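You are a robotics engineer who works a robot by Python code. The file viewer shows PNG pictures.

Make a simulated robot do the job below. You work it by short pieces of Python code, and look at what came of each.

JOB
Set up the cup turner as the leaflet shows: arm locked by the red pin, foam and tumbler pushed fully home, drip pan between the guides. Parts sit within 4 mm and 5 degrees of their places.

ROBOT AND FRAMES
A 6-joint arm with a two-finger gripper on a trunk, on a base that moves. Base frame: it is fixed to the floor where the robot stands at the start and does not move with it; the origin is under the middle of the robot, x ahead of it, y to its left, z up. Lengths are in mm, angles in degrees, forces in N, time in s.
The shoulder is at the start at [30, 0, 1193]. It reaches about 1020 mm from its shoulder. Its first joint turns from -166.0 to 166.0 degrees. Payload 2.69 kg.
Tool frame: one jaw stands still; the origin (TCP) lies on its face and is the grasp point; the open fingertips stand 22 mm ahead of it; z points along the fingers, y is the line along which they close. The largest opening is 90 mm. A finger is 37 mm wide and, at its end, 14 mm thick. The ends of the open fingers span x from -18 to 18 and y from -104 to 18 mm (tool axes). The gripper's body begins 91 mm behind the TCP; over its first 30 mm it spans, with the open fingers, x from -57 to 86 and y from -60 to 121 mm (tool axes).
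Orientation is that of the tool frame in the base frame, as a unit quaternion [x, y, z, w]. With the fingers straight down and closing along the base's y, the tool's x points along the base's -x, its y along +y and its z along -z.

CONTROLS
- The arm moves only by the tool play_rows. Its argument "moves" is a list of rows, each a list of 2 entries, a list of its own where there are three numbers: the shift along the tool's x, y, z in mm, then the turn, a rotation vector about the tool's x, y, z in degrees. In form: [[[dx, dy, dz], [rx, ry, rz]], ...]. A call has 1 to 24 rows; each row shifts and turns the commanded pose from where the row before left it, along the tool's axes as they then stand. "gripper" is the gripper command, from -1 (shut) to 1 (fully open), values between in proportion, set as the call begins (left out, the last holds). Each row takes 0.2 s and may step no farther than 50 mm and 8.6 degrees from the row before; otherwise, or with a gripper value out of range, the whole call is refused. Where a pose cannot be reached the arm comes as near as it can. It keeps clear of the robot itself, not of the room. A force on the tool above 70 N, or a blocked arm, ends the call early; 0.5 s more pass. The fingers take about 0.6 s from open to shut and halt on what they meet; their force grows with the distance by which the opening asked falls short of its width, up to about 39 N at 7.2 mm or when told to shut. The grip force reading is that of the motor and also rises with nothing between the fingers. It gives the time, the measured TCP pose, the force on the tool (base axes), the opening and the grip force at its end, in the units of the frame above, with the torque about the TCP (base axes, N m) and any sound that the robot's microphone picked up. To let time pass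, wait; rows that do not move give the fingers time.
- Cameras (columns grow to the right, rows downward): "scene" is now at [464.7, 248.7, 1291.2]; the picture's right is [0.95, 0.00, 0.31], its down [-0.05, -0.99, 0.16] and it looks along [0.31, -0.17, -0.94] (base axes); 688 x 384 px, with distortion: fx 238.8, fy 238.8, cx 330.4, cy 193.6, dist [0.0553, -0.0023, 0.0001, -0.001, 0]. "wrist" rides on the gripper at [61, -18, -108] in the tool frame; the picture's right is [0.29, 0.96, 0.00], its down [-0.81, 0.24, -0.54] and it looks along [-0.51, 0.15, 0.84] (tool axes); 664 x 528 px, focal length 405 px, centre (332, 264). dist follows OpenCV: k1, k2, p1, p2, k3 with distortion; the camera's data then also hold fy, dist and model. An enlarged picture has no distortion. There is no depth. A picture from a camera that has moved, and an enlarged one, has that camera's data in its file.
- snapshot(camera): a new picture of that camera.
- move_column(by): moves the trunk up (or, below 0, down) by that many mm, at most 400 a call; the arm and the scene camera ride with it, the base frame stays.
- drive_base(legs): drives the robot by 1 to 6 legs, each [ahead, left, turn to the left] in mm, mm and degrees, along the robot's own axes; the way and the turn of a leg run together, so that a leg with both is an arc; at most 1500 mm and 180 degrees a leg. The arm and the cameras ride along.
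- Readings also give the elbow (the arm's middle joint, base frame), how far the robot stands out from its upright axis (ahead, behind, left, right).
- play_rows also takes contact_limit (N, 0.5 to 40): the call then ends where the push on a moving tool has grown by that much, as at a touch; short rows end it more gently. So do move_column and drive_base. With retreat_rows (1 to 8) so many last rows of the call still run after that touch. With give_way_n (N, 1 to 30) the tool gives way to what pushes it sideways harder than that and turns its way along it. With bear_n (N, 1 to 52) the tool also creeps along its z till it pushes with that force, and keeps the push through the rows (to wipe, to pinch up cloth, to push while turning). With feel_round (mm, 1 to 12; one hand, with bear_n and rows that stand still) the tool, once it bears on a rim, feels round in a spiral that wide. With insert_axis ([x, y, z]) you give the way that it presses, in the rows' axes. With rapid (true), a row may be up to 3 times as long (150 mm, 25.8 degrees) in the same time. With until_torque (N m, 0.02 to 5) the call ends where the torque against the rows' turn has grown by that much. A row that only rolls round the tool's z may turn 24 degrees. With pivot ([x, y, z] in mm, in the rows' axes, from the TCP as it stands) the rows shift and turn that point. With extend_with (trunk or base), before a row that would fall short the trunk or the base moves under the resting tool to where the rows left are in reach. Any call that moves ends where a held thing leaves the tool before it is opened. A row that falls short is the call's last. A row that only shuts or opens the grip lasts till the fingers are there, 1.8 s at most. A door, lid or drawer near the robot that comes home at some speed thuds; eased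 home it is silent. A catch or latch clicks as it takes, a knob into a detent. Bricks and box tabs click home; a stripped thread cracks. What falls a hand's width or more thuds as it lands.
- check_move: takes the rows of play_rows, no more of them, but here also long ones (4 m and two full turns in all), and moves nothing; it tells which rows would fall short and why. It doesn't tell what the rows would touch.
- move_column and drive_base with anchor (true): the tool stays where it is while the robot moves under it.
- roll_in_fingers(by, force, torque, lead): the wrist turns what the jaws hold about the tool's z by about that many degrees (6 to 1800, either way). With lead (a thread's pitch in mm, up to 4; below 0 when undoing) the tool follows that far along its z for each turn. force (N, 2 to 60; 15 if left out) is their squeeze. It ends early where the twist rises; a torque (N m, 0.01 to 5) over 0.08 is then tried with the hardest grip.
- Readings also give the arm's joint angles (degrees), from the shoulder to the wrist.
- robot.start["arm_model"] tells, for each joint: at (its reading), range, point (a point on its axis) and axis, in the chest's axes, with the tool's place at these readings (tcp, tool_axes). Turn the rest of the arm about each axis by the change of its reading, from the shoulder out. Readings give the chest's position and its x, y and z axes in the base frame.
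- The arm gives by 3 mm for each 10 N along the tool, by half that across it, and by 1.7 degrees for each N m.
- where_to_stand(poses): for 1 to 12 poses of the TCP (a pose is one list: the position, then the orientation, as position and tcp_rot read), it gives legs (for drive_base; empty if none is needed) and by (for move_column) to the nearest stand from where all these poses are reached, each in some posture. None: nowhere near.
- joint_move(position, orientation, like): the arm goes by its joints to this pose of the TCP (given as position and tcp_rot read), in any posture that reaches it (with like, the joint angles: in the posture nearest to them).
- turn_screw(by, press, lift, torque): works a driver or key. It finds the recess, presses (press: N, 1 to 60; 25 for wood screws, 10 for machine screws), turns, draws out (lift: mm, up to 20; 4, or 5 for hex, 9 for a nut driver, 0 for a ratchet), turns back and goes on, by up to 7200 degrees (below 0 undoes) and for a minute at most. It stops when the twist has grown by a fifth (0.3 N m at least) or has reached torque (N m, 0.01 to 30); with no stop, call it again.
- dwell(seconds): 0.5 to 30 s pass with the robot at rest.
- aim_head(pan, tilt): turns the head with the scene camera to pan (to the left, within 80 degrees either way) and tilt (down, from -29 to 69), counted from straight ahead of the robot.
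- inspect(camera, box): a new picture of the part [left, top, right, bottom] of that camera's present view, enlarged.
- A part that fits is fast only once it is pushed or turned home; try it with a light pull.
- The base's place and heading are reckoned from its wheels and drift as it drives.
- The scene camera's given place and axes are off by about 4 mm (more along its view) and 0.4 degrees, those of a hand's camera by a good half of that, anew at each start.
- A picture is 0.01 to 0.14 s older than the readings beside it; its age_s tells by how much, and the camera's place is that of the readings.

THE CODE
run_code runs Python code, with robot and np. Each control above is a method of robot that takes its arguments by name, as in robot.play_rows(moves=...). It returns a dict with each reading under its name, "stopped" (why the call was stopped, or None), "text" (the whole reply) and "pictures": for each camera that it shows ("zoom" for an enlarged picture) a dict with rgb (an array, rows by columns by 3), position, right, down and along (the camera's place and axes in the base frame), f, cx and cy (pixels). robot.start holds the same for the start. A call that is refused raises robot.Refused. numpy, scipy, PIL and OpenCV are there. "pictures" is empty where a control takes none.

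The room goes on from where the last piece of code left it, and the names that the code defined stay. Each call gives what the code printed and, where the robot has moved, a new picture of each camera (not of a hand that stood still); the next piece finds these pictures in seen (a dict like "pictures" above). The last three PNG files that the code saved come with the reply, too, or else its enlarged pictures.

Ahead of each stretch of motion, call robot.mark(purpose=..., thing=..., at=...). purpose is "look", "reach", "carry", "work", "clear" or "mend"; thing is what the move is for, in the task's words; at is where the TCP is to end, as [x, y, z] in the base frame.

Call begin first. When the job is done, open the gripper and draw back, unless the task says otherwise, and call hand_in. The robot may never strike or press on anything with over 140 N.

Request:
begin()

```text
The code runs in /workdir/runs/start0.
clock: 0.0
position: [435.2, 149.0, 1217.2]
tcp_rot: [0.0, 1.0, 0.0, -0.001]
wrist_force: [-0.7, -0.5, -0.9]
moment: [0.01, 0.0, -0.02]
gripper_width: 89.8
grasp_force: 0.0
joint angles: [-20.3, 5.4, 0.0, 111.7, 0.0, 62.8, 20.3]
elbow: [103.1, 26.5, 1592.3]
trunk travel left (down, up): [-261.0, 279.0]
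robot x, y, heading: [-1.2, 2.3, 0.0]
stands out: [504.0, 270.0, 272.0, 270.0]
chest position: [3.0, -1.1, 1190.8]
chest axes: [[1.0, 0.0, -0.002], [0.0, 1.0, -0.0006], [0.002, 0.0006, 1.0]]
head pan, tilt: [-18.3, 9.6]
at 0 s; pictures: scene, wrist
```

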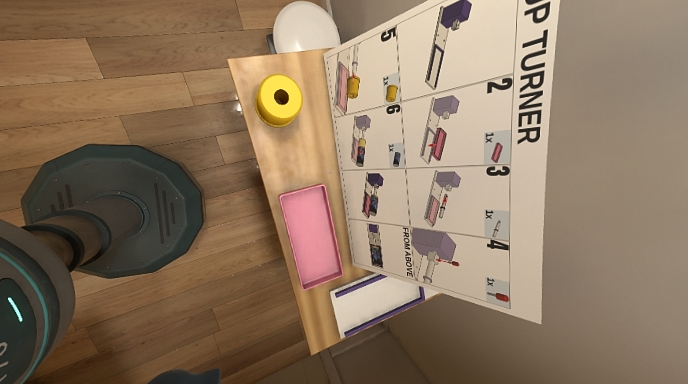

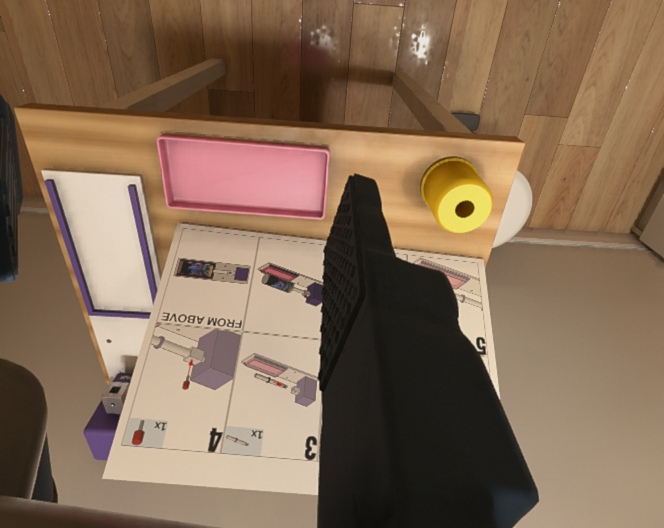

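```python
from PIL import Image
import cv2
print(robot.start.keys())
print(robot.start['text'])
print(robot.start['arm_model'])
for k,p in robot.start['pictures'].items():
    print(k,{a:(b if a!='rgb' else b.shape) for a,b in p.items()})
r=robot.inspect(camera='scene',box=[320,0,560,330])
p=r['pictures']['zoom']
print({a:(b if a!='rgb' else b.shape) for a,b in p.items()})
Image.fromarray(np.rot90(p['rgb'],1)).save('a.png')
```

```text
dict_keys(['stopped', 'text', 'clock', 'position', 'tcp_rot', 'wrist_force', 'moment', 'gripper_width', 'grasp_force', 'joint angles', 'elbow', 'trunk travel left (down, up)', 'robot x, y, heading', 'stands out', 'chest position', 'chest axes', 'head pan, tilt', 'pictures', 'arm_model'])
clock: 0.0
position: [435.2, 149.0, 1217.2]
tcp_rot: [0.0, 1.0, 0.0, -0.001]
wrist_force: [-0.7, -0.5, -0.9]
moment: [0.01, 0.0, -0.02]
gripper_width: 89.8
grasp_force: 0.0
joint angles: [-20.3, 5.4, 0.0, 111.7, 0.0, 62.8, 20.3]
elbow: [103.1, 26.5, 1592.3]
trunk travel left (down, up): [-261.0, 279.0]
robot x, y, heading: [-1.2, 2.3, 0.0]
stands out: [504.0, 270.0, 272.0, 270.0]
chest position: [3.0, -1.1, 1190.8]
chest axes: [[1.0, 0.0, -0.002], [0.0, 1.0, -0.0006], [0.002, 0.0006, 1.0]]
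head pan, tilt: [-18.3, 9.6]
{'at': [-20.26, 5.4, 0.0, 111.71, -0.03, 62.83, 20.27], 'range': [[-164.0, 164.0], [-84.0, 118.0], [0.0, 0.0], [2.0, 147.0], [-164.0, 164.0], [-115.0, 115.0], [-172.0, 172.0]], 'point': [[28.0, -0.6, -172.4], [27.6, -0.7, 0.7], [38.1, 3.2, 121.9], [99.6, 25.9, 401.0], [216.5, 69.1, 381.8], [429.4, 147.6, 266.3], [429.6, 147.7, 196.3]], 'axis': [[0.002, 0.0006, -1.0], [-0.3462, 0.9382, -0.0002], [0.0, 0.0, 0.0], [-0.3462, 0.9382, -0.0002], [0.836, 0.3084, -0.4539], [-0.3464, 0.9381, -0.0006], [0.003, 0.0005, -1.0]], 'slides': [False, False, False, False, False, False, False], 'tcp': [430.1, 147.7, 28.3], 'tool_axes': [[-1.0, 0.0, -0.003], [0.0, 1.0, 0.0005], [0.003, 0.0005, -1.0]]}
scene {'position': array([ 464.7,  248.7, 1291.2]), 'right': array([9.496e-01, 2.000e-04, 3.134e-01]), 'down': array([-0.0522, -0.9859,  0.1587]), 'along': array([ 0.309 , -0.1671, -0.9363]), 'f': 238.8, 'cx': 330.4, 'cy': 193.6, 'fy': 238.8, 'dist': array([ 0.0553, -0.0023,  0.0001, -0.001 ,  0.    ]), 'model': 'radial', 'age_s': 0.071, 'rgb': (384, 688, 3)}
wrist {'position': array([ 375.4,  130.3, 1326. ]), 'right': array([-0.2876,  0.9577, -0.0016]), 'down': array([0.8096, 0.2439, 0.5339]), 'along': array([ 0.5117,  0.1523, -0.8456]), 'f': 405.1, 'cx': 332.0, 'cy': 264.0, 'age_s': 0.09, 'rgb': (528, 664, 3)}
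{'position': array([ 464.7,  248.7, 1291.2]), 'right': array([9.496e-01, 2.000e-04, 3.134e-01]), 'down': array([-0.0522, -0.9859,  0.1587]), 'along': array([ 0.309 , -0.1671, -0.9363]), 'f': 284.0, 'cx': 286.2, 'cy': 222.8, 'age_s': 0.071, 'rgb': (382, 688, 3)}
at 0 s; pictures: a.png
```

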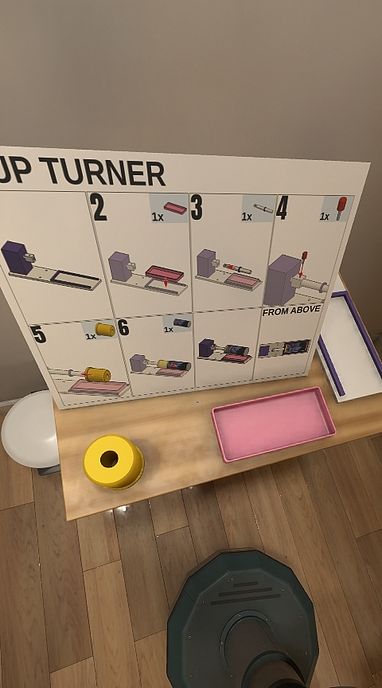

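```python
def zoom(cam,box):
    r=robot.inspect(camera=cam,box=box)
    return r['pictures']['zoom']
ims=[]
for box in ([400,0,540,100],[400,80,530,170],[400,155,530,240]):
    p=zoom('scene',box); ims.append(np.rot90(p['rgb'],1)); print(p['rgb'].shape,p['f'])
Image.fromarray(np.hstack(ims)).save('a.png')
ims=[]
for box in ([400,220,530,320],[320,20,420,120],[330,100,420,175]):
    p=zoom('scene',box); ims.append(np.rot90(p['rgb'],1)); print(p['rgb'].shape,p['f'])
Image.fromarray(np.hstack(ims)).save('b.png')
ims=[]
for box in ([335,165,420,230],[340,215,425,280]):
    p=zoom('scene',box); ims.append(np.rot90(p['rgb'],1)); print(p['rgb'].shape,p['f'])
Image.fromarray(np.hstack(ims)).save('c.png')
```

```text
(382, 688, 3) 939.9
(382, 688, 3) 1025.8
(382, 688, 3) 1079.9
(382, 688, 3) 925.8
(382, 688, 3) 947.5
(382, 688, 3) 1227.5
(382, 688, 3) 1406.4
(382, 688, 3) 1413.3
at 0 s; pictures: a.png, b.png, c.png
```

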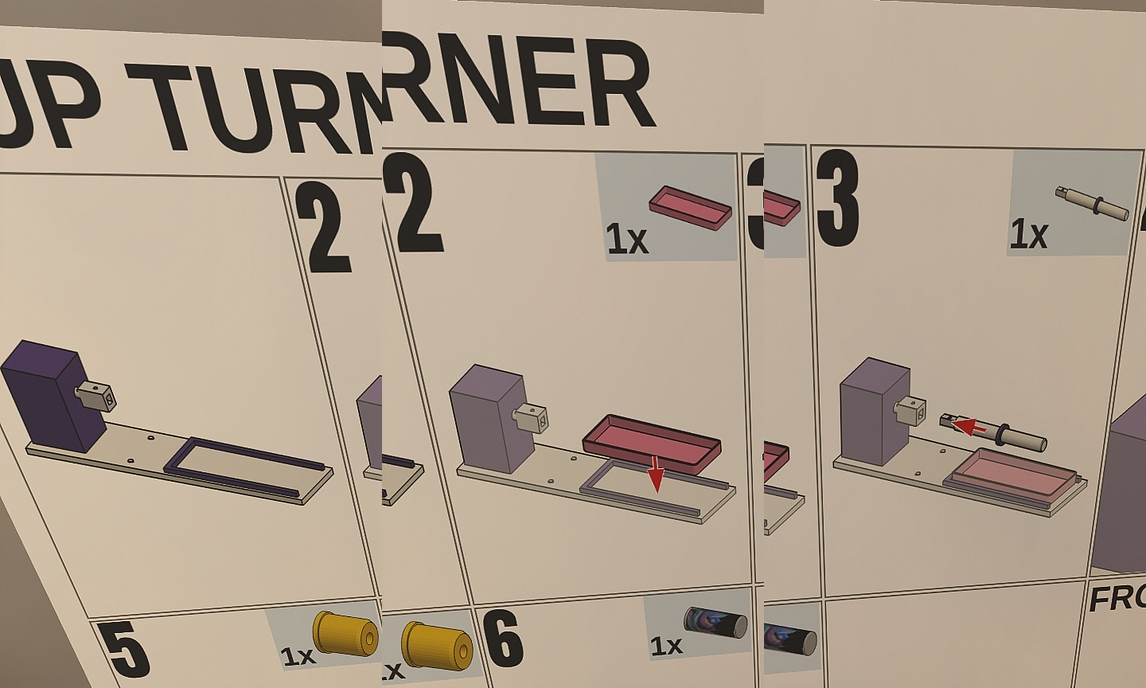

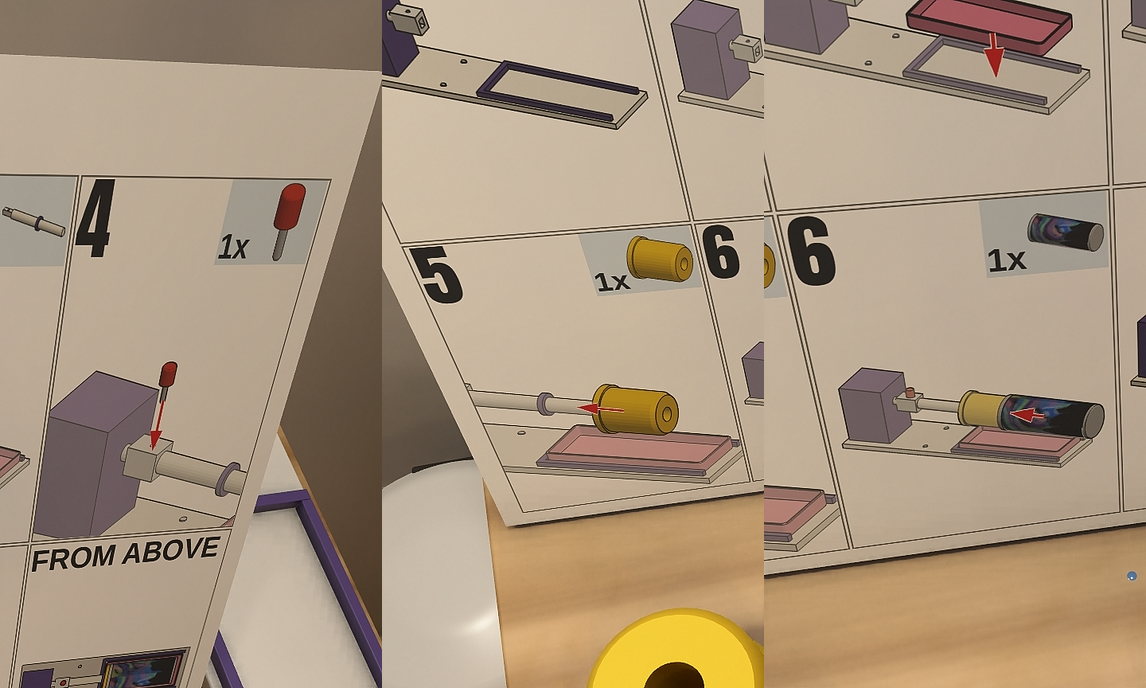

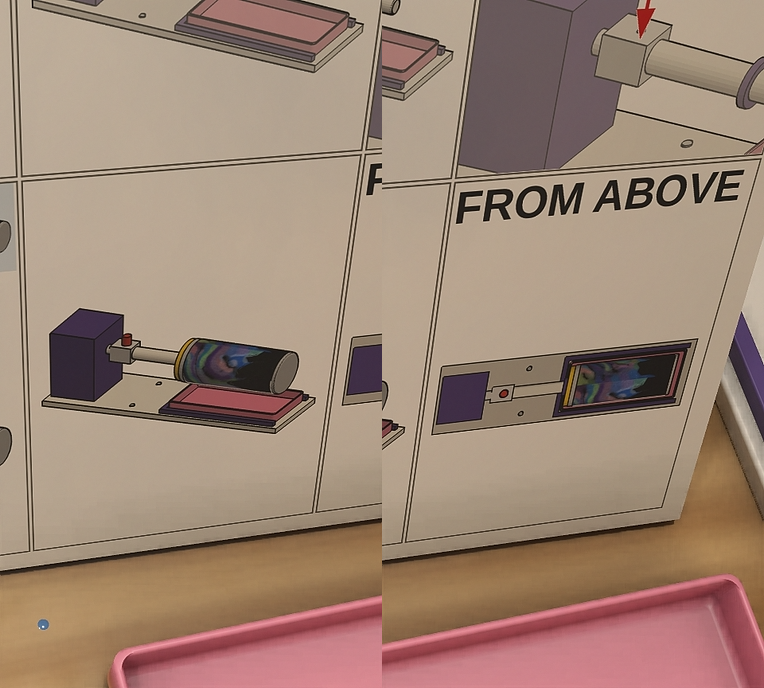

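```python
from scipy.spatial.transform import Rotation as Rot
np.set_printoptions(precision=2,suppress=True)
def camR(p): return np.array([p['right'],p['down'],p['along']]).T
def ray(p,uv):
    K=np.array([[p['f'],0,p['cx']],[0,p.get('fy',p['f']),p['cy']],[0,0,1.]])
    if 'dist' in p and p['dist'] is not None:
        xy=cv2.undistortPointsIter(np.array([[uv]],float),K,np.array(p['dist'],float),None,None,(cv2.TERM_CRITERIA_COUNT|cv2.TERM_CRITERIA_EPS,100,1e-9))[0,0]
    else: xy=[(uv[0]-p['cx'])/p['f'],(uv[1]-p['cy'])/p['f']]
    d=camR(p)@np.array([xy[0],xy[1],1.]); return np.array(p['position'],float),d/np.linalg.norm(d)
def proj(p,X):
    X=np.atleast_2d(np.array(X,float)); c=(X-p['position'])@camR(p)
    K=np.array([[p['f'],0,p['cx']],[0,p.get('fy',p['f']),p['cy']],[0,0,1.]])
    d=np.array(p['dist'],float) if 'dist' in p else np.zeros(5)
    return cv2.projectPoints(c,np.zeros(3),np.zeros(3),K,d)[0][:,0]
def onz(p,uv,z):
    o,d=ray(p,uv); return o+d*(z-o[2])/d[2]
def tri(*obs):
    A=np.zeros((3,3));b=np.zeros(3);rs=[]
    for p,uv in obs:
        o,d=ray(p,uv);M=np.eye(3)-np.outer(d,d);A+=M;b+=M@o;rs.append((o,M))
    X=np.linalg.solve(A,b)
    return X,[round(float(np.linalg.norm(M@(X-o))),2) for o,M in rs]
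S0=robot.start['pictures']['scene'];W0=robot.start['pictures']['wrist']
for n,a,b in [('table NL',(228,58),(524,142)),('table NR',(311,355),(15,107)),('foam hole',(281.5,97),(464.5,208)),('leaf BL',(324,55),(486,259)),('leaf BR',(351,266),(178,223)),('leaf TR',(541,323),(103,478)),('pan NL',(279,193),(329,149)),('pan NR',(303,289),(158,135)),('pan FL',(326,184),(326,218)),('pan FR',(342,277),(167,209)),('base NL',(331,290),(140,177)),('base NR',(341,338),(42,170))]:
    print(n,*tri((S0,a),(W0,b)))
Image.fromarray(S0['rgb']).resize((1376,768),Image.LANCZOS).save('a.png')
Image.fromarray(W0['rgb']).resize((1328,1056),Image.LANCZOS).save('b.png')
```

```text
table NL [441.7  405.31 808.81] [1.84, 1.84]
table NR [ 574.7  -197.03  826.25] [1.88, 1.88]
foam hole [516.61 331.91 898.19] [1.25, 1.25]
leaf BL [600.22 421.8  840.25] [1.61, 1.61]
leaf BR [662.78   4.56 841.97] [2.74, 2.74]
leaf TR [ 823.7    24.41 1095.99] [0.99, 0.99]
pan NL [516.1  170.23 823.57] [2.86, 2.86]
pan NR [556.35 -31.43 835.88] [1.41, 1.41]
pan FL [602.91 188.84 841.81] [1.0, 1.0]
pan FR [633.24  -4.13 864.83] [2.93, 2.93]
base NL [622.38 -54.3  822.76] [1.7, 1.7]
base NR [ 643.   -168.4   833.49] [1.77, 1.77]
at 0 s; pictures: a.png, b.png
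```

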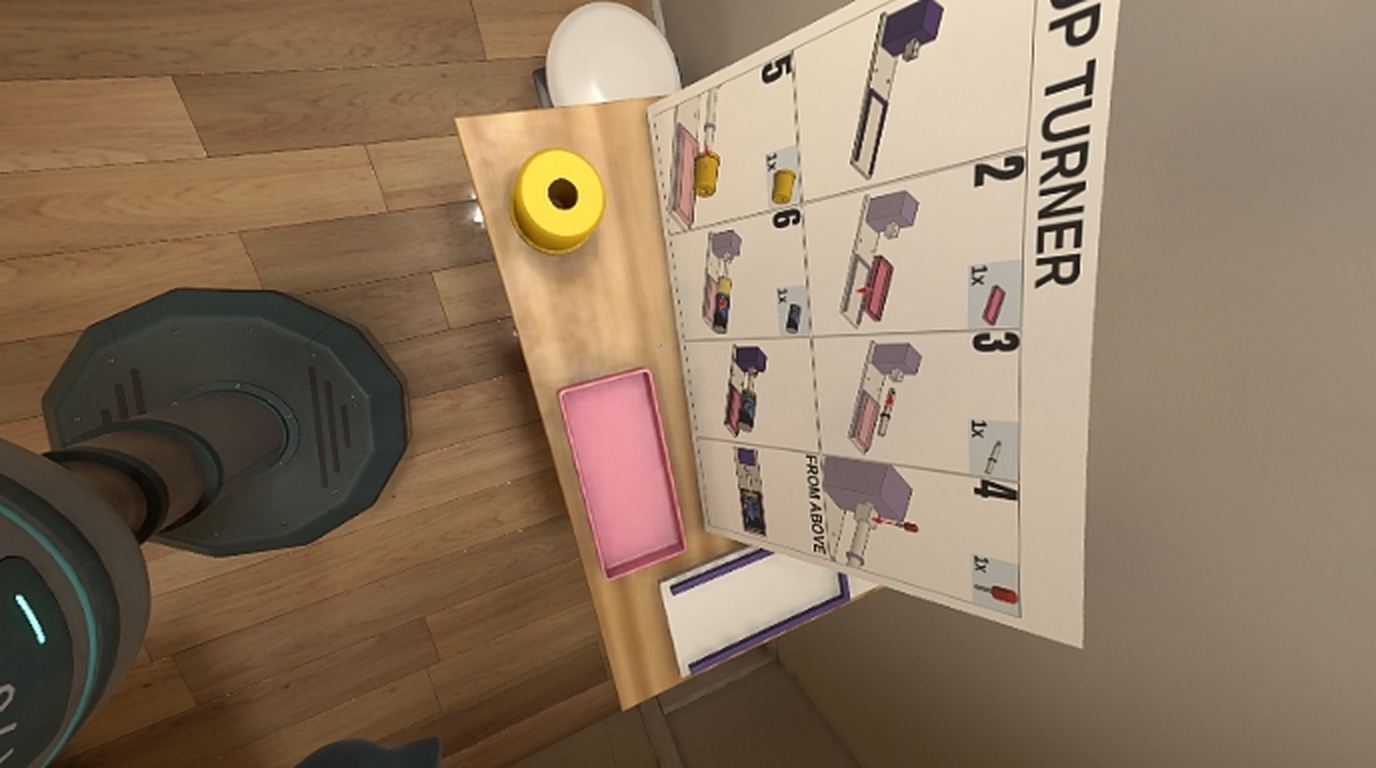

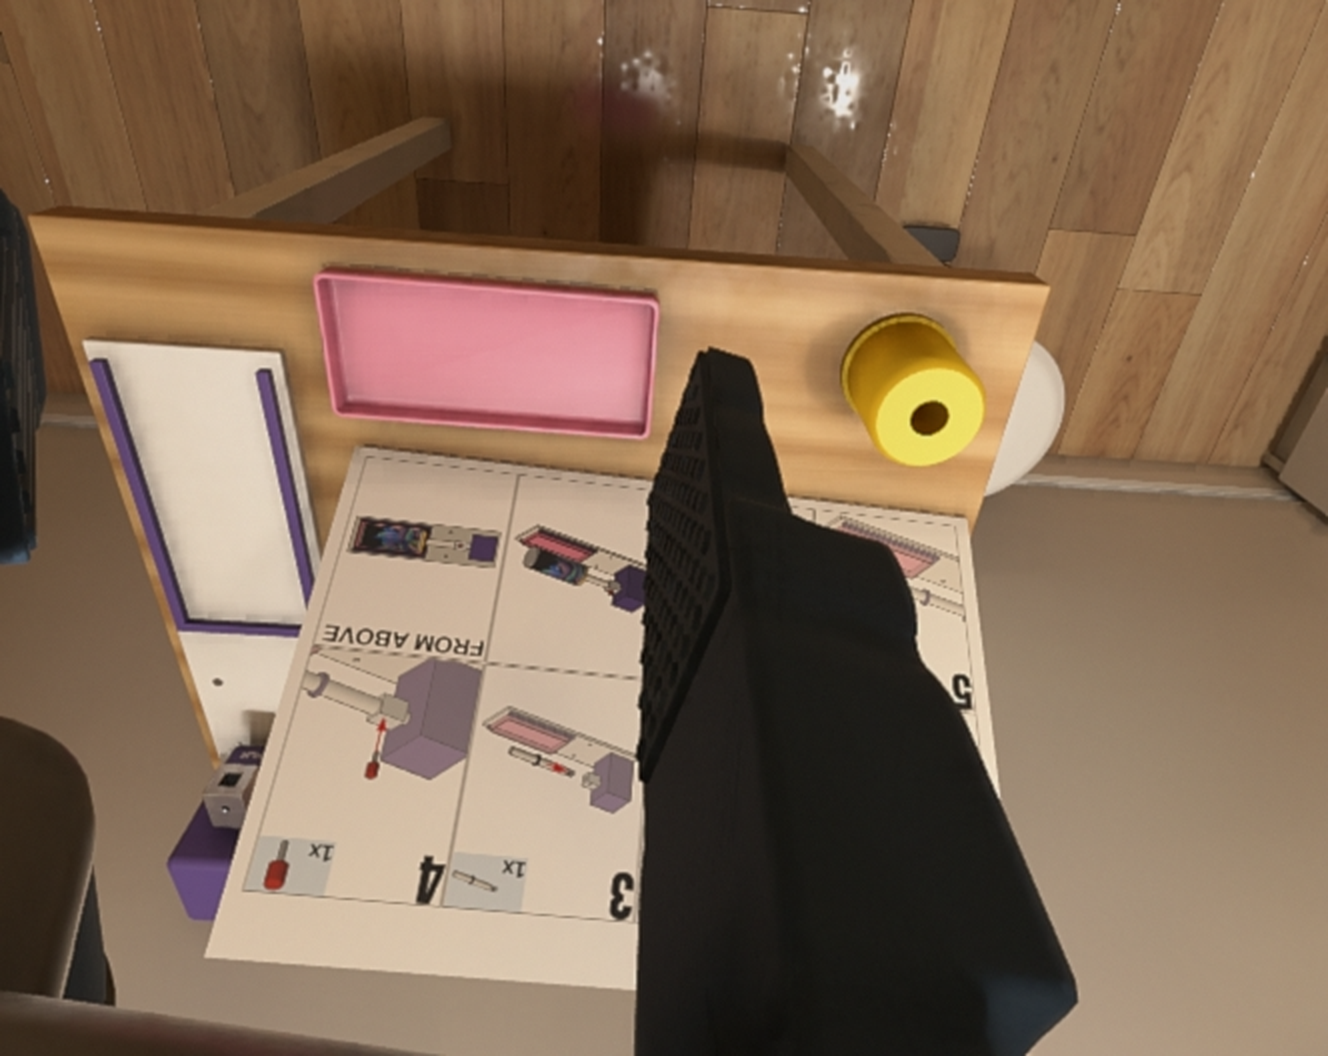

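```python
robot.mark(purpose='look',thing='arm, red pin and tumbler',at=[435.2,149.0,1217.2])
r=robot.aim_head(pan=-30,tilt=-25)
print(r['text'])
for k,p in r['pictures'].items():
    print(k,{a:(b if a!='rgb' else b.shape) for a,b in p.items()})
```

```text
clock: 1.4
position: [435.4, 148.8, 1217.0]
tcp_rot: [0.0, 1.0, -0.001, -0.001]
wrist_force: [0.0, 1.1, 0.1]
moment: [0.02, -0.02, 0.0]
gripper_width: 89.8
grasp_force: 0.1
joint angles: [-20.2, 5.5, 0.0, 111.7, 0.0, 62.9, 20.2]
elbow: [103.1, 26.5, 1592.3]
trunk travel left (down, up): [-261.0, 279.0]
robot x, y, heading: [-1.2, 2.3, 0.0]
stands out: [511.0, 270.0, 322.0, 270.0]
chest position: [3.0, -1.1, 1190.8]
chest axes: [[1.0, 0.0, -0.002], [0.0, 1.0, -0.0006], [0.002, 0.0006, 1.0]]
head pan, tilt: [-30.0, -24.9]
at 1 s; pictures: scene, wrist
```

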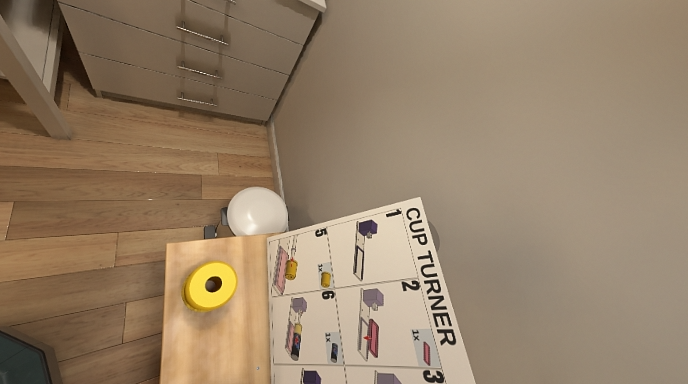

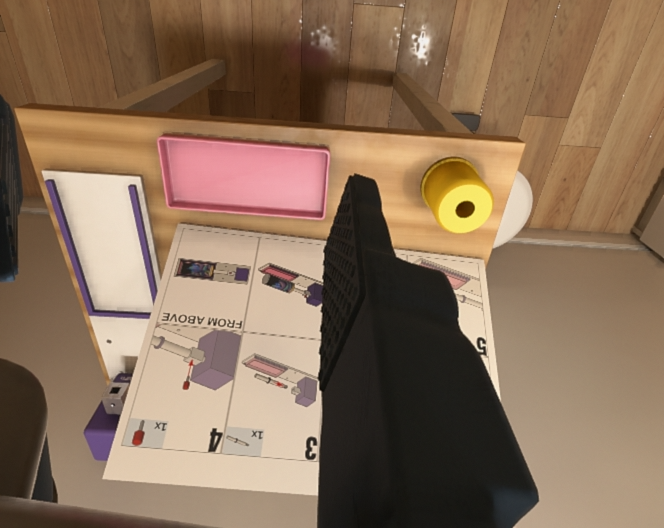

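```python
def info(p): print({a:(b if a!='rgb' else b.shape) for a,b in p.items()})
S1=seen['scene'];W1=seen['wrist'];info(S1)
p=zoom('scene',[400,200,480,280]);Image.fromarray(p['rgb']).save('a.png')
p=zoom('wrist',[60,350,170,470]);Image.fromarray(p['rgb']).save('b.png');Zm=p;info(p)
p=zoom('scene',[0,0,340,150]);Image.fromarray(p['rgb']).save('c.png')
```

```text
{'position': array([ 471.5,  300.2, 1317.6]), 'right': array([0.87, 0.  , 0.5 ]), 'down': array([ 0.21, -0.91, -0.36]), 'along': array([ 0.45,  0.42, -0.79]), 'f': 238.8, 'cx': 330.4, 'cy': 193.6, 'fy': 238.8, 'dist': array([ 0.06, -0.  ,  0.  , -0.  ,  0.  ]), 'model': 'radial', 'age_s': 0.07, 'rgb': (384, 688, 3)}
{'position': array([ 375.7,  130.1, 1325.8]), 'right': array([-0.29,  0.96, -0.  ]), 'down': array([0.81, 0.24, 0.53]), 'along': array([ 0.51,  0.15, -0.85]), 'f': 1782.3, 'cx': 1286.8, 'cy': -378.4, 'age_s': 0.089, 'rgb': (528, 664, 3)}
at 1 s; pictures: a.png, b.png, c.png
```

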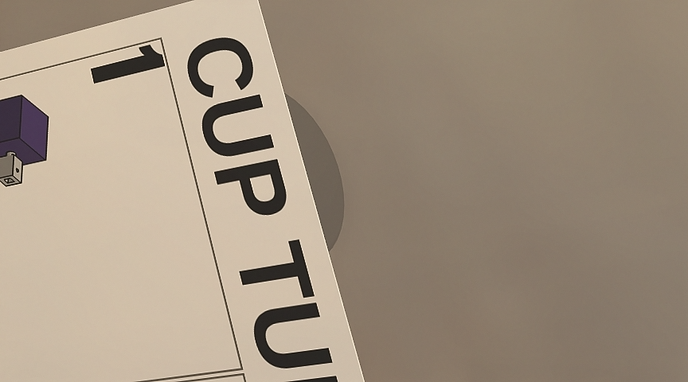

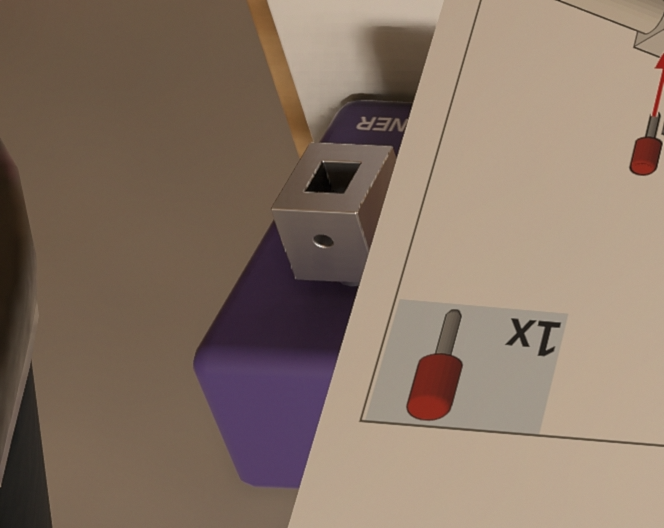

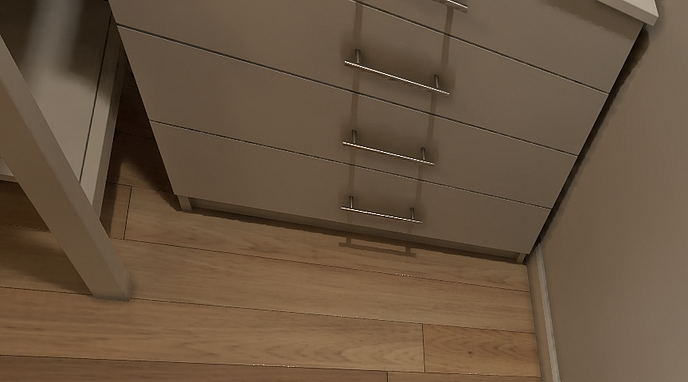

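```python
import time
def mosaic(cam,k=3):
    b=robot.snapshot(camera=cam); p0=b['pictures'][cam]
    H,W=p0['rgb'].shape[:2]
    f=p0['f']*k; cx=(p0['cx'])*k; cy=(p0['cy'])*k
    out=np.zeros((H*k,W*k,3),np.float32); wt=np.zeros((H*k,W*k),np.float32)
    for i in range(k):
        for j in range(k):
            mx=W*0.02;my=H*0.02
            box=[max(0,j*W/k-mx),max(0,i*H/k-my),min(W,(j+1)*W/k+mx),min(H,(i+1)*H/k+my)]
            z=zoom(cam,[int(x) for x in box]); s=f/z['f']
            M=np.array([[s,0,cx-s*z['cx']+0.5*s-0.5],[0,s,cy-s*z['cy']+0.5*s-0.5]])
            w=np.minimum(np.minimum.outer(np.minimum(np.arange(z['rgb'].shape[0]),np.arange(z['rgb'].shape[0])[::-1]),np.minimum(np.arange(z['rgb'].shape[1]),np.arange(z['rgb'].shape[1])[::-1])),20).astype(np.float32)+.01
            ww=cv2.warpAffine(w,M,(W*k,H*k)); out+=cv2.warpAffine(z['rgb'].astype(np.float32),M,(W*k,H*k),flags=cv2.INTER_CUBIC,borderMode=cv2.BORDER_REPLICATE)*ww[...,None]; wt+=ww
    q={a:np.array(z[a]) for a in ('position','right','down','along')}
    q.update(f=f,cx=cx-0.5,cy=cy-0.5,rgb=np.clip(out/np.maximum(wt,1e-6)[...,None],0,255).astype(np.uint8),cam=cam)
    return q,b
t=time.time()
MW1,b=mosaic('wrist');MS1,b=mosaic('scene')
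print(time.time()-t,b.keys(),b['text'])
Image.fromarray(MW1['rgb']).save('a.png');Image.fromarray(MS1['rgb']).save('b.png')
R_last=r
```

```text
10.413816452026367 dict_keys(['stopped', 'text', 'taken', 'pictures']) taken
at 1 s; pictures: a.png
```

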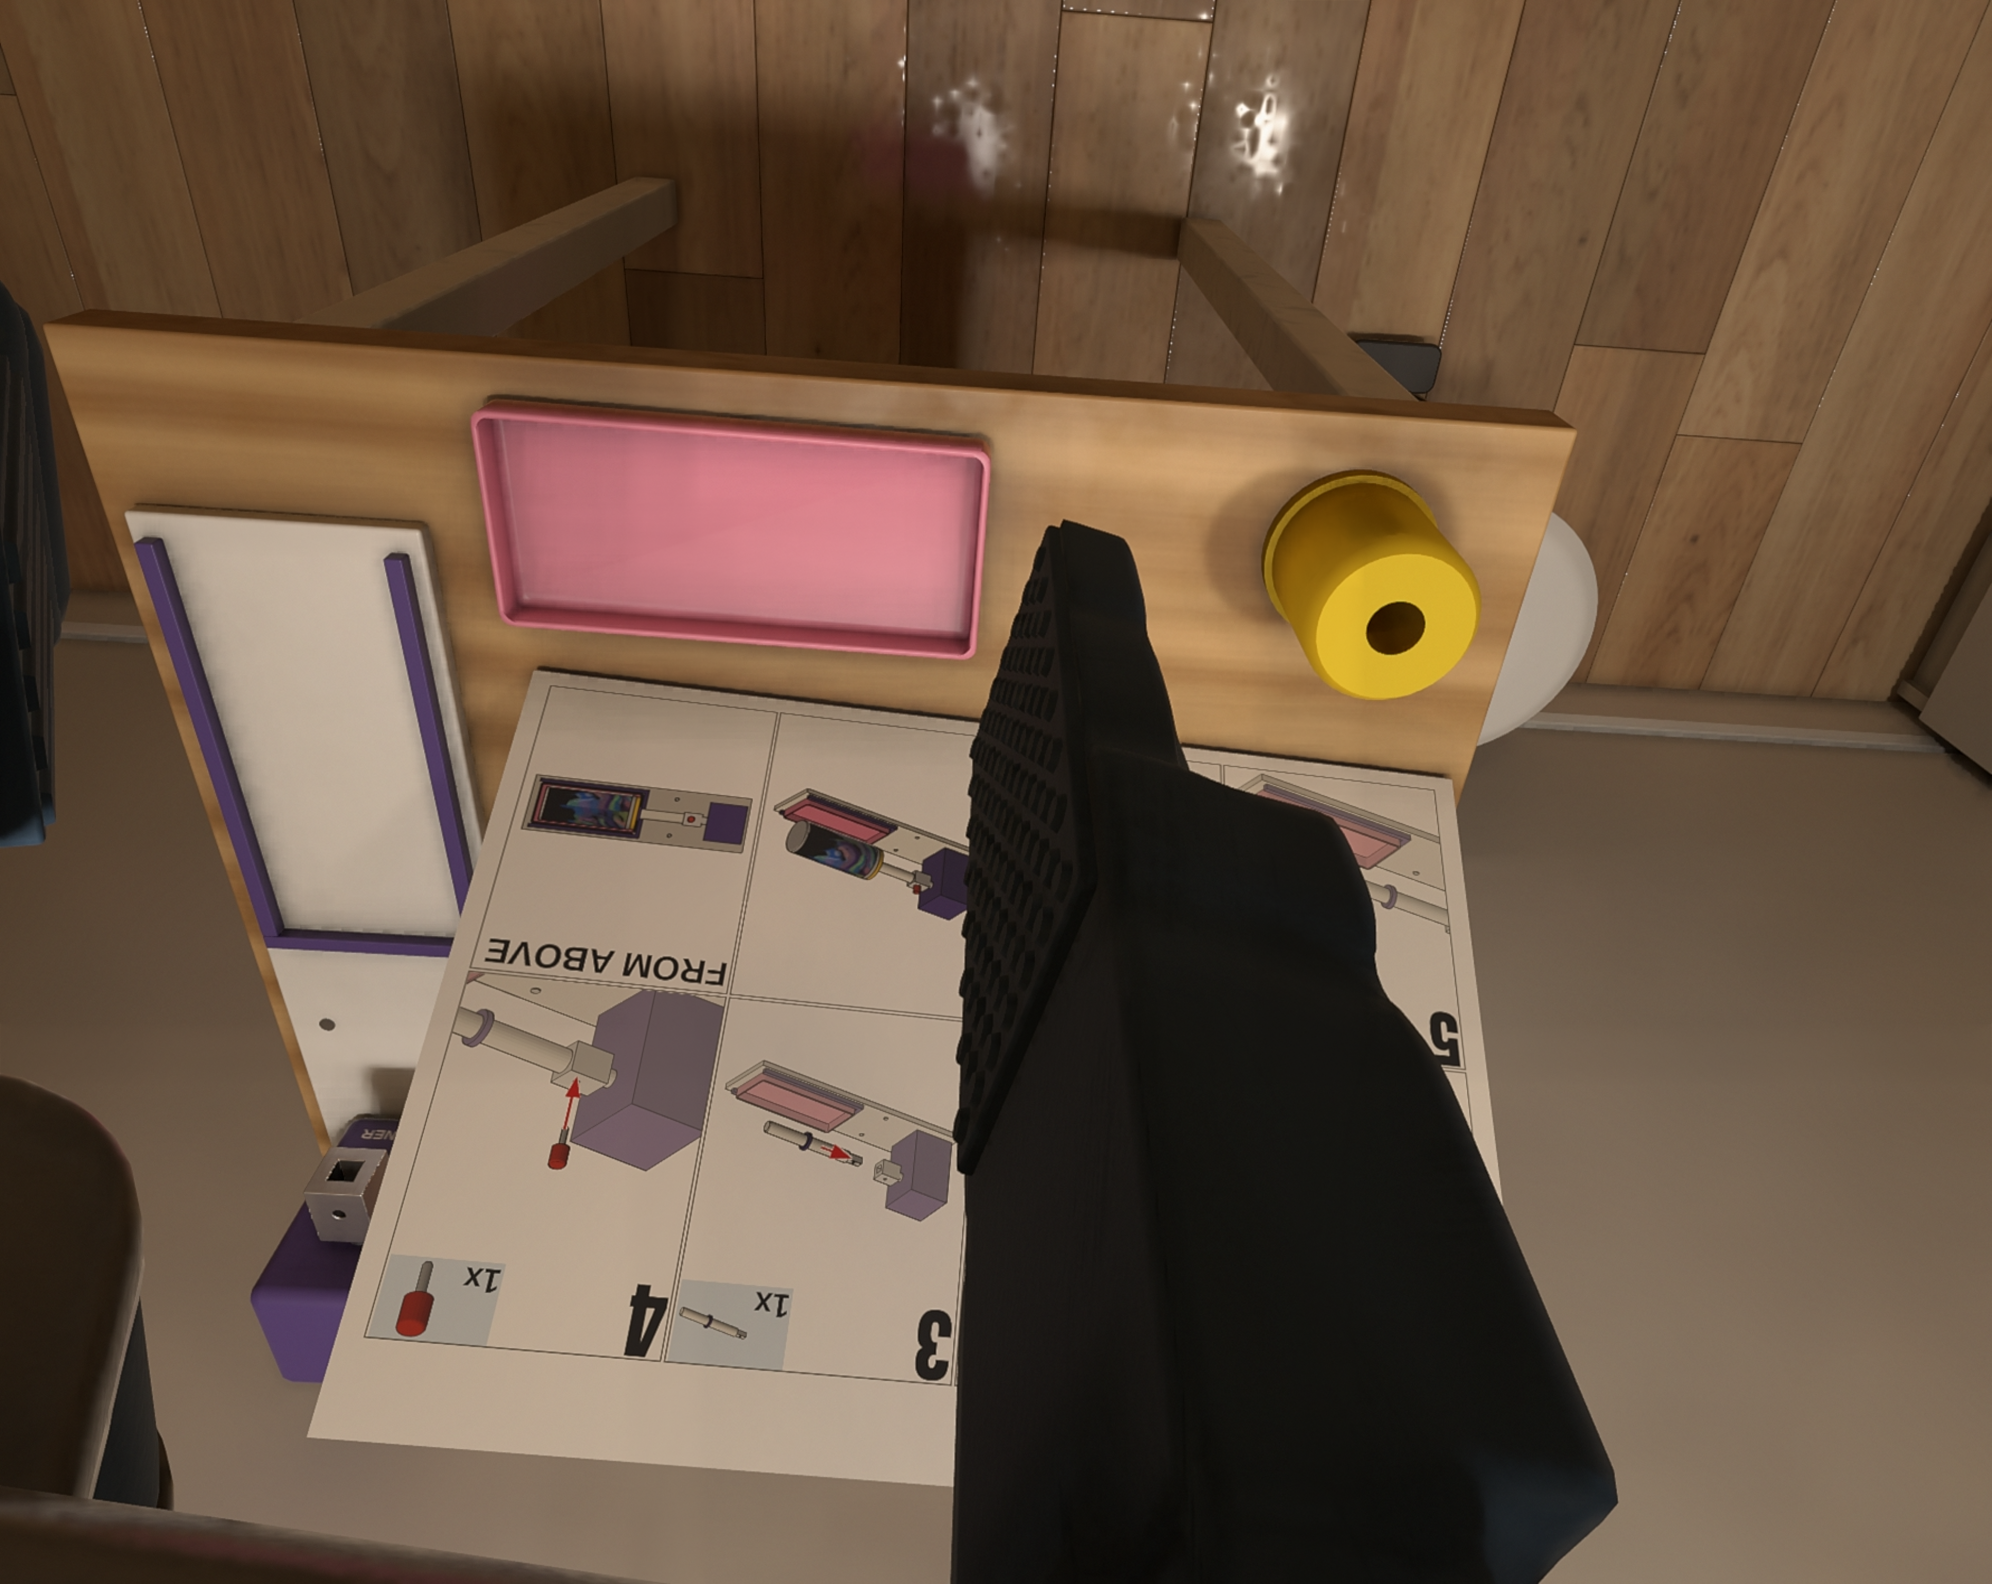

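```python
for zt in (810,820,830):
    print('zt',zt)
    NL=onz(MW1,(1576,429),zt);NR=onz(MW1,(45,323),zt)
    print(NL,NR,np.linalg.norm(NL-NR),np.degrees(np.arctan2(NR[0]-NL[0],NL[1]-NR[1])))
    P=[onz(MW1,q,zt+22) for q in [(470,408),(992,451),(975,660),(501,622)]]
    print('pan',np.array(P),[np.linalg.norm(P[i]-P[(i+1)%4]).round(1) for i in range(4)],np.degrees(np.arctan2(P[0][0]-P[1][0],P[1][1]-P[0][1])))
    G=[onz(MW1,q,zt+18) for q in [(157,544),(384,558),(463,925),(278,936)]]
    print('guides',np.array(G),[np.linalg.norm(G[i]-G[(i+1)%4]).round(1) for i in range(4)])
    print('leaf bottom',onz(MW1,(533,670),zt+3),onz(MW1,(1452,778),zt+3))
print('legs',onz(MW1,(636,178),0),onz(MW1,(673,180),0),onz(MW1,(1186,217),0),onz(MW1,(1221,221),0))
print('wall',onz(MW1,(1570,683),0),onz(MW1,(1890,703),0),onz(MW1,(100,595),0))
print('leaf TL',tri((S1,(419,197)),(S1,(419,197.1)))[0],onz(S1,(419,197),1090))
for z in (960,980,1000,1020): print(onz(S1,(440,241),z),onz(S1,(428,220),z))
Image.fromarray(MS1['rgb']).save('b.png')
```

```text
zt 810
[443.33 405.15 810.  ] [ 583.73 -209.47  810.  ] 630.4532277599467 12.86754217817512
pan [[560.66 -35.25 832.  ]
 [516.96 170.09 832.  ]
 [609.61 189.78 832.  ]
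 [652.18 -15.91 832.  ]] [np.float64(209.9), np.float64(94.7), np.float64(210.0), np.float64(93.5)] 12.014328371740088
guides [[ 659.92 -161.61  828.  ]
 [ 638.34  -67.95  828.  ]
 [ 834.99  -22.39  828.  ]
 [ 870.54 -114.82  828.  ]] [np.float64(96.1), np.float64(201.9), np.float64(99.0), np.float64(215.8)]
leaf bottom [683.46  -5.18 813.  ] [612.57 436.1  813.  ]
zt 820
[442.01 399.82 820.  ] [ 579.69 -202.89  820.  ] 618.2304044222199 12.867542178175125
pan [[556.91 -31.9  842.  ]
 [514.1  169.28 842.  ]
 [604.87 188.57 842.  ]
 [646.58 -12.95 842.  ]] [np.float64(205.7), np.float64(92.8), np.float64(205.8), np.float64(91.6)] 12.014328371740092
guides [[ 654.21 -155.75  838.  ]
 [ 633.07  -63.97  838.  ]
 [ 825.77  -19.32  838.  ]
 [ 860.6  -109.9   838.  ]] [np.float64(94.2), np.float64(197.8), np.float64(97.0), np.float64(211.4)]
leaf bottom [677.46  -2.54 823.  ] [607.95 430.13 823.  ]
zt 830
[440.7  394.48 830.  ] [ 575.66 -196.31  830.  ] 606.0075810844933 12.867542178175121
pan [[553.17 -28.55 852.  ]
 [511.24 168.47 852.  ]
 [600.14 187.36 852.  ]
 [640.98 -10.   852.  ]] [np.float64(201.4), np.float64(90.9), np.float64(201.5), np.float64(89.7)] 12.01432837174008
guides [[ 648.5  -149.89  848.  ]
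 [ 627.79  -59.99  848.  ]
 [ 816.54  -16.26  848.  ]
 [ 850.66 -104.98  848.  ]] [np.float64(92.3), np.float64(193.7), np.float64(95.1), np.float64(207.1)]
leaf bottom [671.46   0.1  833.  ] [603.33 424.17 833.  ]
legs [ 598.16 -172.94    0.  ] [ 589.49 -137.98    0.  ] [475.73 355.2    0.  ] [469.09 389.87   0.  ]
wall [824.22 993.76   0.  ] [ 735.07 1385.1     0.  ] [1218.55 -714.94    0.  ]
leaf TL [ 471.5  300.2 1317.6] [ 761.04  452.71 1090.  ]
[972.34 437.47 960.  ] [944.01 483.96 960.  ]
[944.33 429.79 980.  ] [917.58 473.69 980.  ]
[ 916.32  422.11 1000.  ] [ 891.15  463.41 1000.  ]
[ 888.3   414.44 1020.  ] [ 864.73  453.13 1020.  ]
at 1 s; pictures: none, as the robot has not moved
```

```python
from scipy.spatial.transform import Slerp
from scipy.interpolate import CubicSpline
LOG=[]
def pose(r): return np.array(r['position'],float),Rot.from_quat(r['tcp_rot'])
def note(r,show=True):
    global R_last
    R_last=r; LOG.append({k:v for k,v in r.items() if k!='pictures'})
    if show: print(r['text'])
    return r
def down(yaw): return Rot.from_euler('z',yaw,degrees=True)*Rot.from_quat([0,1,0,0])
TH=12.87
def TF(th=None):
    a=np.radians(TH if th is None else th); return np.array([np.cos(a),np.sin(a),0]),np.array([-np.sin(a),np.cos(a),0]),np.array([0,0,1.])
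V,U,Z=TF()
def vuz(X): return np.array(X)@np.array([V,U,Z]).T
def xyz(q): return np.array(q,float)@np.array([V,U,Z])
def plan(wps,start=None,step=40,ang=7.5,blend=40,ease=True,nmin=1):
    """rows through waypoints (pos,Rot) with rounded corners and eased ends"""
    p0,r0=start if start is not None else pose(R_last)
    P=[p0]+[np.array(w[0],float) for w in wps]; Rs=[r0]+[w[1] for w in wps]
    c=[max(np.linalg.norm(P[i+1]-P[i])/step,np.degrees((Rs[i].inv()*Rs[i+1]).magnitude())/ang,1e-3) for i in range(len(wps))]
    s=np.r_[0,np.cumsum(c)];L=s[-1];P=np.array(P);sl=Slerp(s,Rot.concatenate(Rs))
    n=max(nmin,int(np.ceil(L+(1.8 if ease and L>1 else 0))))
    w=np.ones(n)
    if ease and n>=4: w[0]=w[-1]=.35;w[1]=w[-2]=.75
    elif ease and n==3: w[0]=w[-1]=.6
    t=np.cumsum(w)/w.sum()*L; out=[]
    for ti in t:
        h=min(blend/step,ti,L-ti); h=max(h,0)
        ts=np.clip(ti+np.linspace(-h,h,9),0,L)
        out.append((np.array([np.interp(ts,s,P[:,k]).mean() for k in range(3)]),sl(ts).mean()))
    rows=[];pp,rr=p0,r0
    for p,r in out:
        rows.append([rr.inv().apply(p-pp).round(3).tolist(),np.degrees((rr.inv()*r).as_rotvec()).round(4).tolist()]);pp,rr=p,r
    return rows,out
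def go(wps,step=40,ang=7.5,blend=40,ease=True,nmin=1,still=0,show=True,start=None,**kw):
    rows,out=plan(wps,start,step,ang,blend,ease,nmin)
    rows+= [[[0,0,0],[0,0,0]]]*still
    for i in range(0,len(rows),24):
        r=note(robot.play_rows(moves=rows[i:i+24],**kw),show and (i+24>=len(rows)))
        if r['stopped']: print('STOPPED',r['stopped']); break
    p,q=pose(r); print('err',p-out[-1][0],np.degrees((q*out[-1][1].inv()).as_rotvec()),'vuz',vuz(p))
    return r
def chk(wps,**kw):
    rows,out=plan(wps,**kw); print(len(rows),'rows')
    if len(rows)>24:
        rows,out=plan(wps,step=100,ang=20)
    print(robot.check_move(moves=rows)['text'])
def grip(w): return float(np.clip(-1+2*w/90,-1,1))
VIEWS={'W1':MW1,'S1':MS1}
for m in (MW1,MS1): m['read']={k:v for k,v in R_last.items() if k!='pictures'}
def look(n,cams=('wrist','scene'),k=3):
    for c in cams:
        m,_=mosaic(c,k); m['read']={a:v for a,v in R_last.items() if a!='pictures'}; VIEWS[c[0].upper()+str(n)]=m
def show(m,name,box=None,s=None):
    if isinstance(m,str): m=VIEWS[m]
    im=Image.fromarray(m['rgb'] if isinstance(m,dict) else m)
    if box: im=im.crop(box)
    if s: im=im.resize((int(im.width*s),int(im.height*s)),Image.LANCZOS)
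    im.save(name)
tgt=np.array([600,-14.6,930.])
robot.mark(purpose='reach',thing='drip pan',at=tgt.tolist())
note(robot.aim_head(pan=0,tilt=12))
look(2,('scene',))
chk([(tgt,down(12))])
go([(tgt,down(12))],gripper=grip(20))
look(3)
info(VIEWS['S2']|{'read':0});info(VIEWS['S3']|{'read':0})
```

```text
clock: 2.8
position: [435.4, 148.8, 1217.0]
tcp_rot: [0.0, 1.0, -0.001, -0.001]
wrist_force: [-0.1, 0.1, 0.1]
moment: [0.0, 0.0, -0.01]
gripper_width: 89.8
grasp_force: 0.0
joint angles: [-20.2, 5.5, 0.0, 111.7, 0.0, 62.9, 20.2]
elbow: [103.1, 26.5, 1592.3]
trunk travel left (down, up): [-261.0, 279.0]
robot x, y, heading: [-1.2, 2.3, 0.0]
stands out: [491.0, 270.0, 270.0, 270.0]
chest position: [3.0, -1.1, 1190.8]
chest axes: [[1.0, 0.0, -0.002], [0.0, 1.0, -0.0006], [0.002, 0.0006, 1.0]]
head pan, tilt: [0.0, 12.0]
12 rows
every row is in reach
clock: 6.4
position: [598.0, -12.7, 931.5]
tcp_rot: [-0.104, 0.995, 0.0, 0.001]
wrist_force: [0.6, -0.4, 0.4]
moment: [0.0, 0.0, 0.03]
gripper_width: 19.4
grasp_force: 0.1
joint angles: [1.2, 44.6, 0.0, 99.7, 0.0, 35.5, -13.2]
elbow: [340.5, -7.5, 1454.3]
joints allow a turn about the tool's z of: [180.0, -160.0]
trunk travel left (down, up): [-261.0, 279.0]
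robot x, y, heading: [-1.2, 2.3, 0.0]
stands out: [648.0, 270.0, 270.0, 270.0]
chest position: [3.0, -1.7, 1191.8]
chest axes: [[1.0, 0.0, -0.0034], [0.0, 1.0, 0.0], [0.0034, 0.0, 1.0]]
head pan, tilt: [0.0, 12.0]
err [-2.   1.9  1.5] [ 0.01 -0.11 -0.07] vuz [ 580.15 -145.58  931.5 ]
{'position': array([ 435.3,  244.4, 1285.9]), 'right': array([ 1.,  0., -0.]), 'down': array([ 0.  , -0.98,  0.21]), 'along': array([-0.  , -0.21, -0.98]), 'f': 716.4000000000001, 'cx': 990.6999999999999, 'cy': 580.3, 'rgb': (1152, 2064, 3), 'cam': 'scene', 'read': 0}
{'position': array([ 578.2,   81.1, 1000.9]), 'right': array([0.98, 0.21, 0.  ]), 'down': array([ 0.2 , -0.96,  0.21]), 'along': array([ 0.04, -0.2 , -0.98]), 'f': 716.4000000000001, 'cx': 990.6999999999999, 'cy': 580.3, 'rgb': (1152, 2064, 3), 'cam': 'scene', 'read': 0}
at 6 s; pictures: scene, wrist, 066_zoom.png, 067_zoom.png, 068_zoom.png
```

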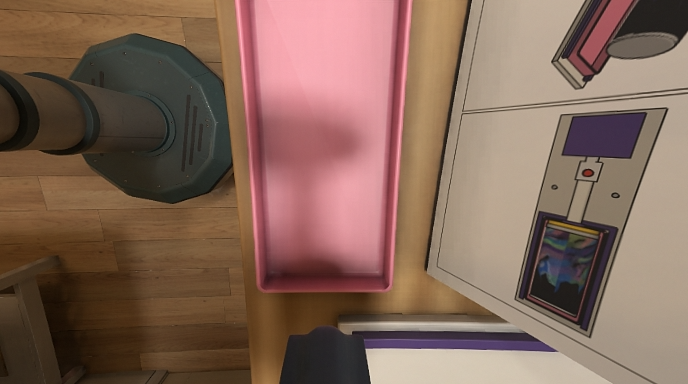

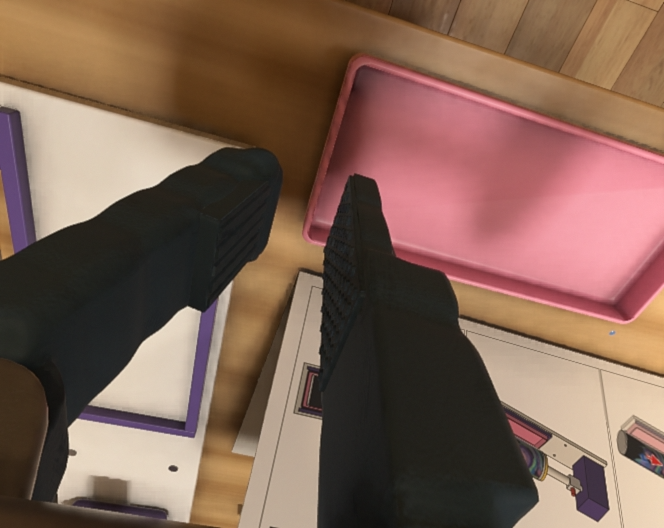

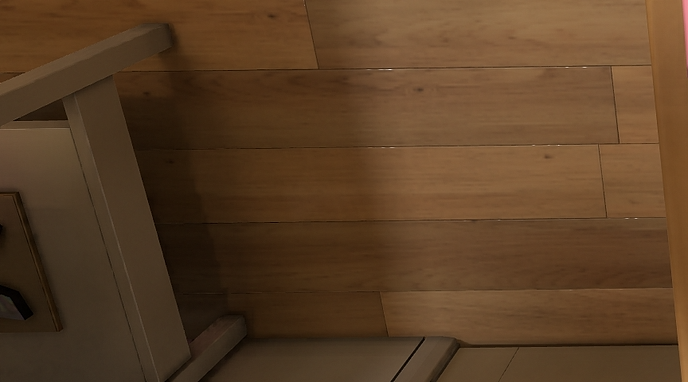

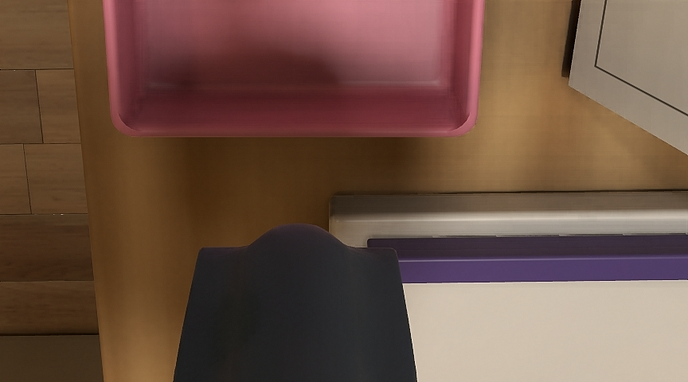

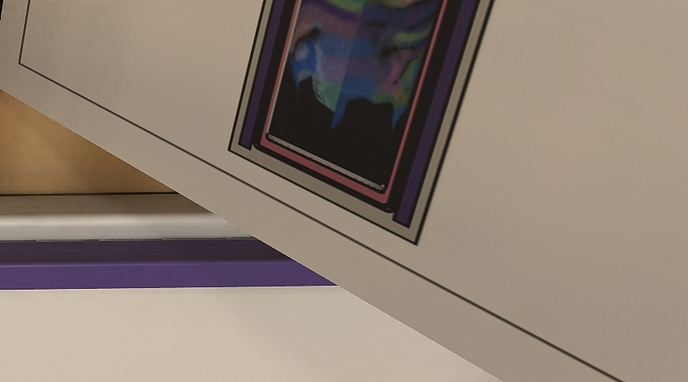

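```python
for n in ('W1','W3','S2','S3'):
    m=VIEWS[n];p,q=pose(m['read'])
    print(n,q.inv().apply(m['position']-p),np.round(q.inv().as_matrix()@camR(m),4).T.tolist())
print(seen['wrist']['position'],VIEWS['W3']['position'])
show('W3','a.png',s=0.75);show('S3','b.png',s=0.75);show('S2','c.png',s=0.75)
```

```text
W1 [  59.92  -18.92 -108.64] [[0.2876, 0.9577, 0.0005], [-0.809, 0.2431, -0.5351], [-0.5126, 0.1535, 0.8448]]
W3 [  58.63  -17.33 -110.01] [[0.2882, 0.9576, 0.0003], [-0.8084, 0.2434, -0.536], [-0.5133, 0.1543, 0.8442]]
S2 [  0.24  95.46 -69.09] [[-1.0, 0.0, 0.0006], [-0.0002, -0.9782, -0.2075], [0.0006, -0.2075, 0.9782]]
S3 [ -0.16  95.85 -69.42] [[-1.0, 0.0002, 0.0011], [-0.0004, -0.978, -0.2088], [0.001, -0.2088, 0.9779]]
[ 544.   -41.8 1041.4] [ 544.   -41.8 1041.4]
at 6 s; pictures: a.png, b.png, c.png
```

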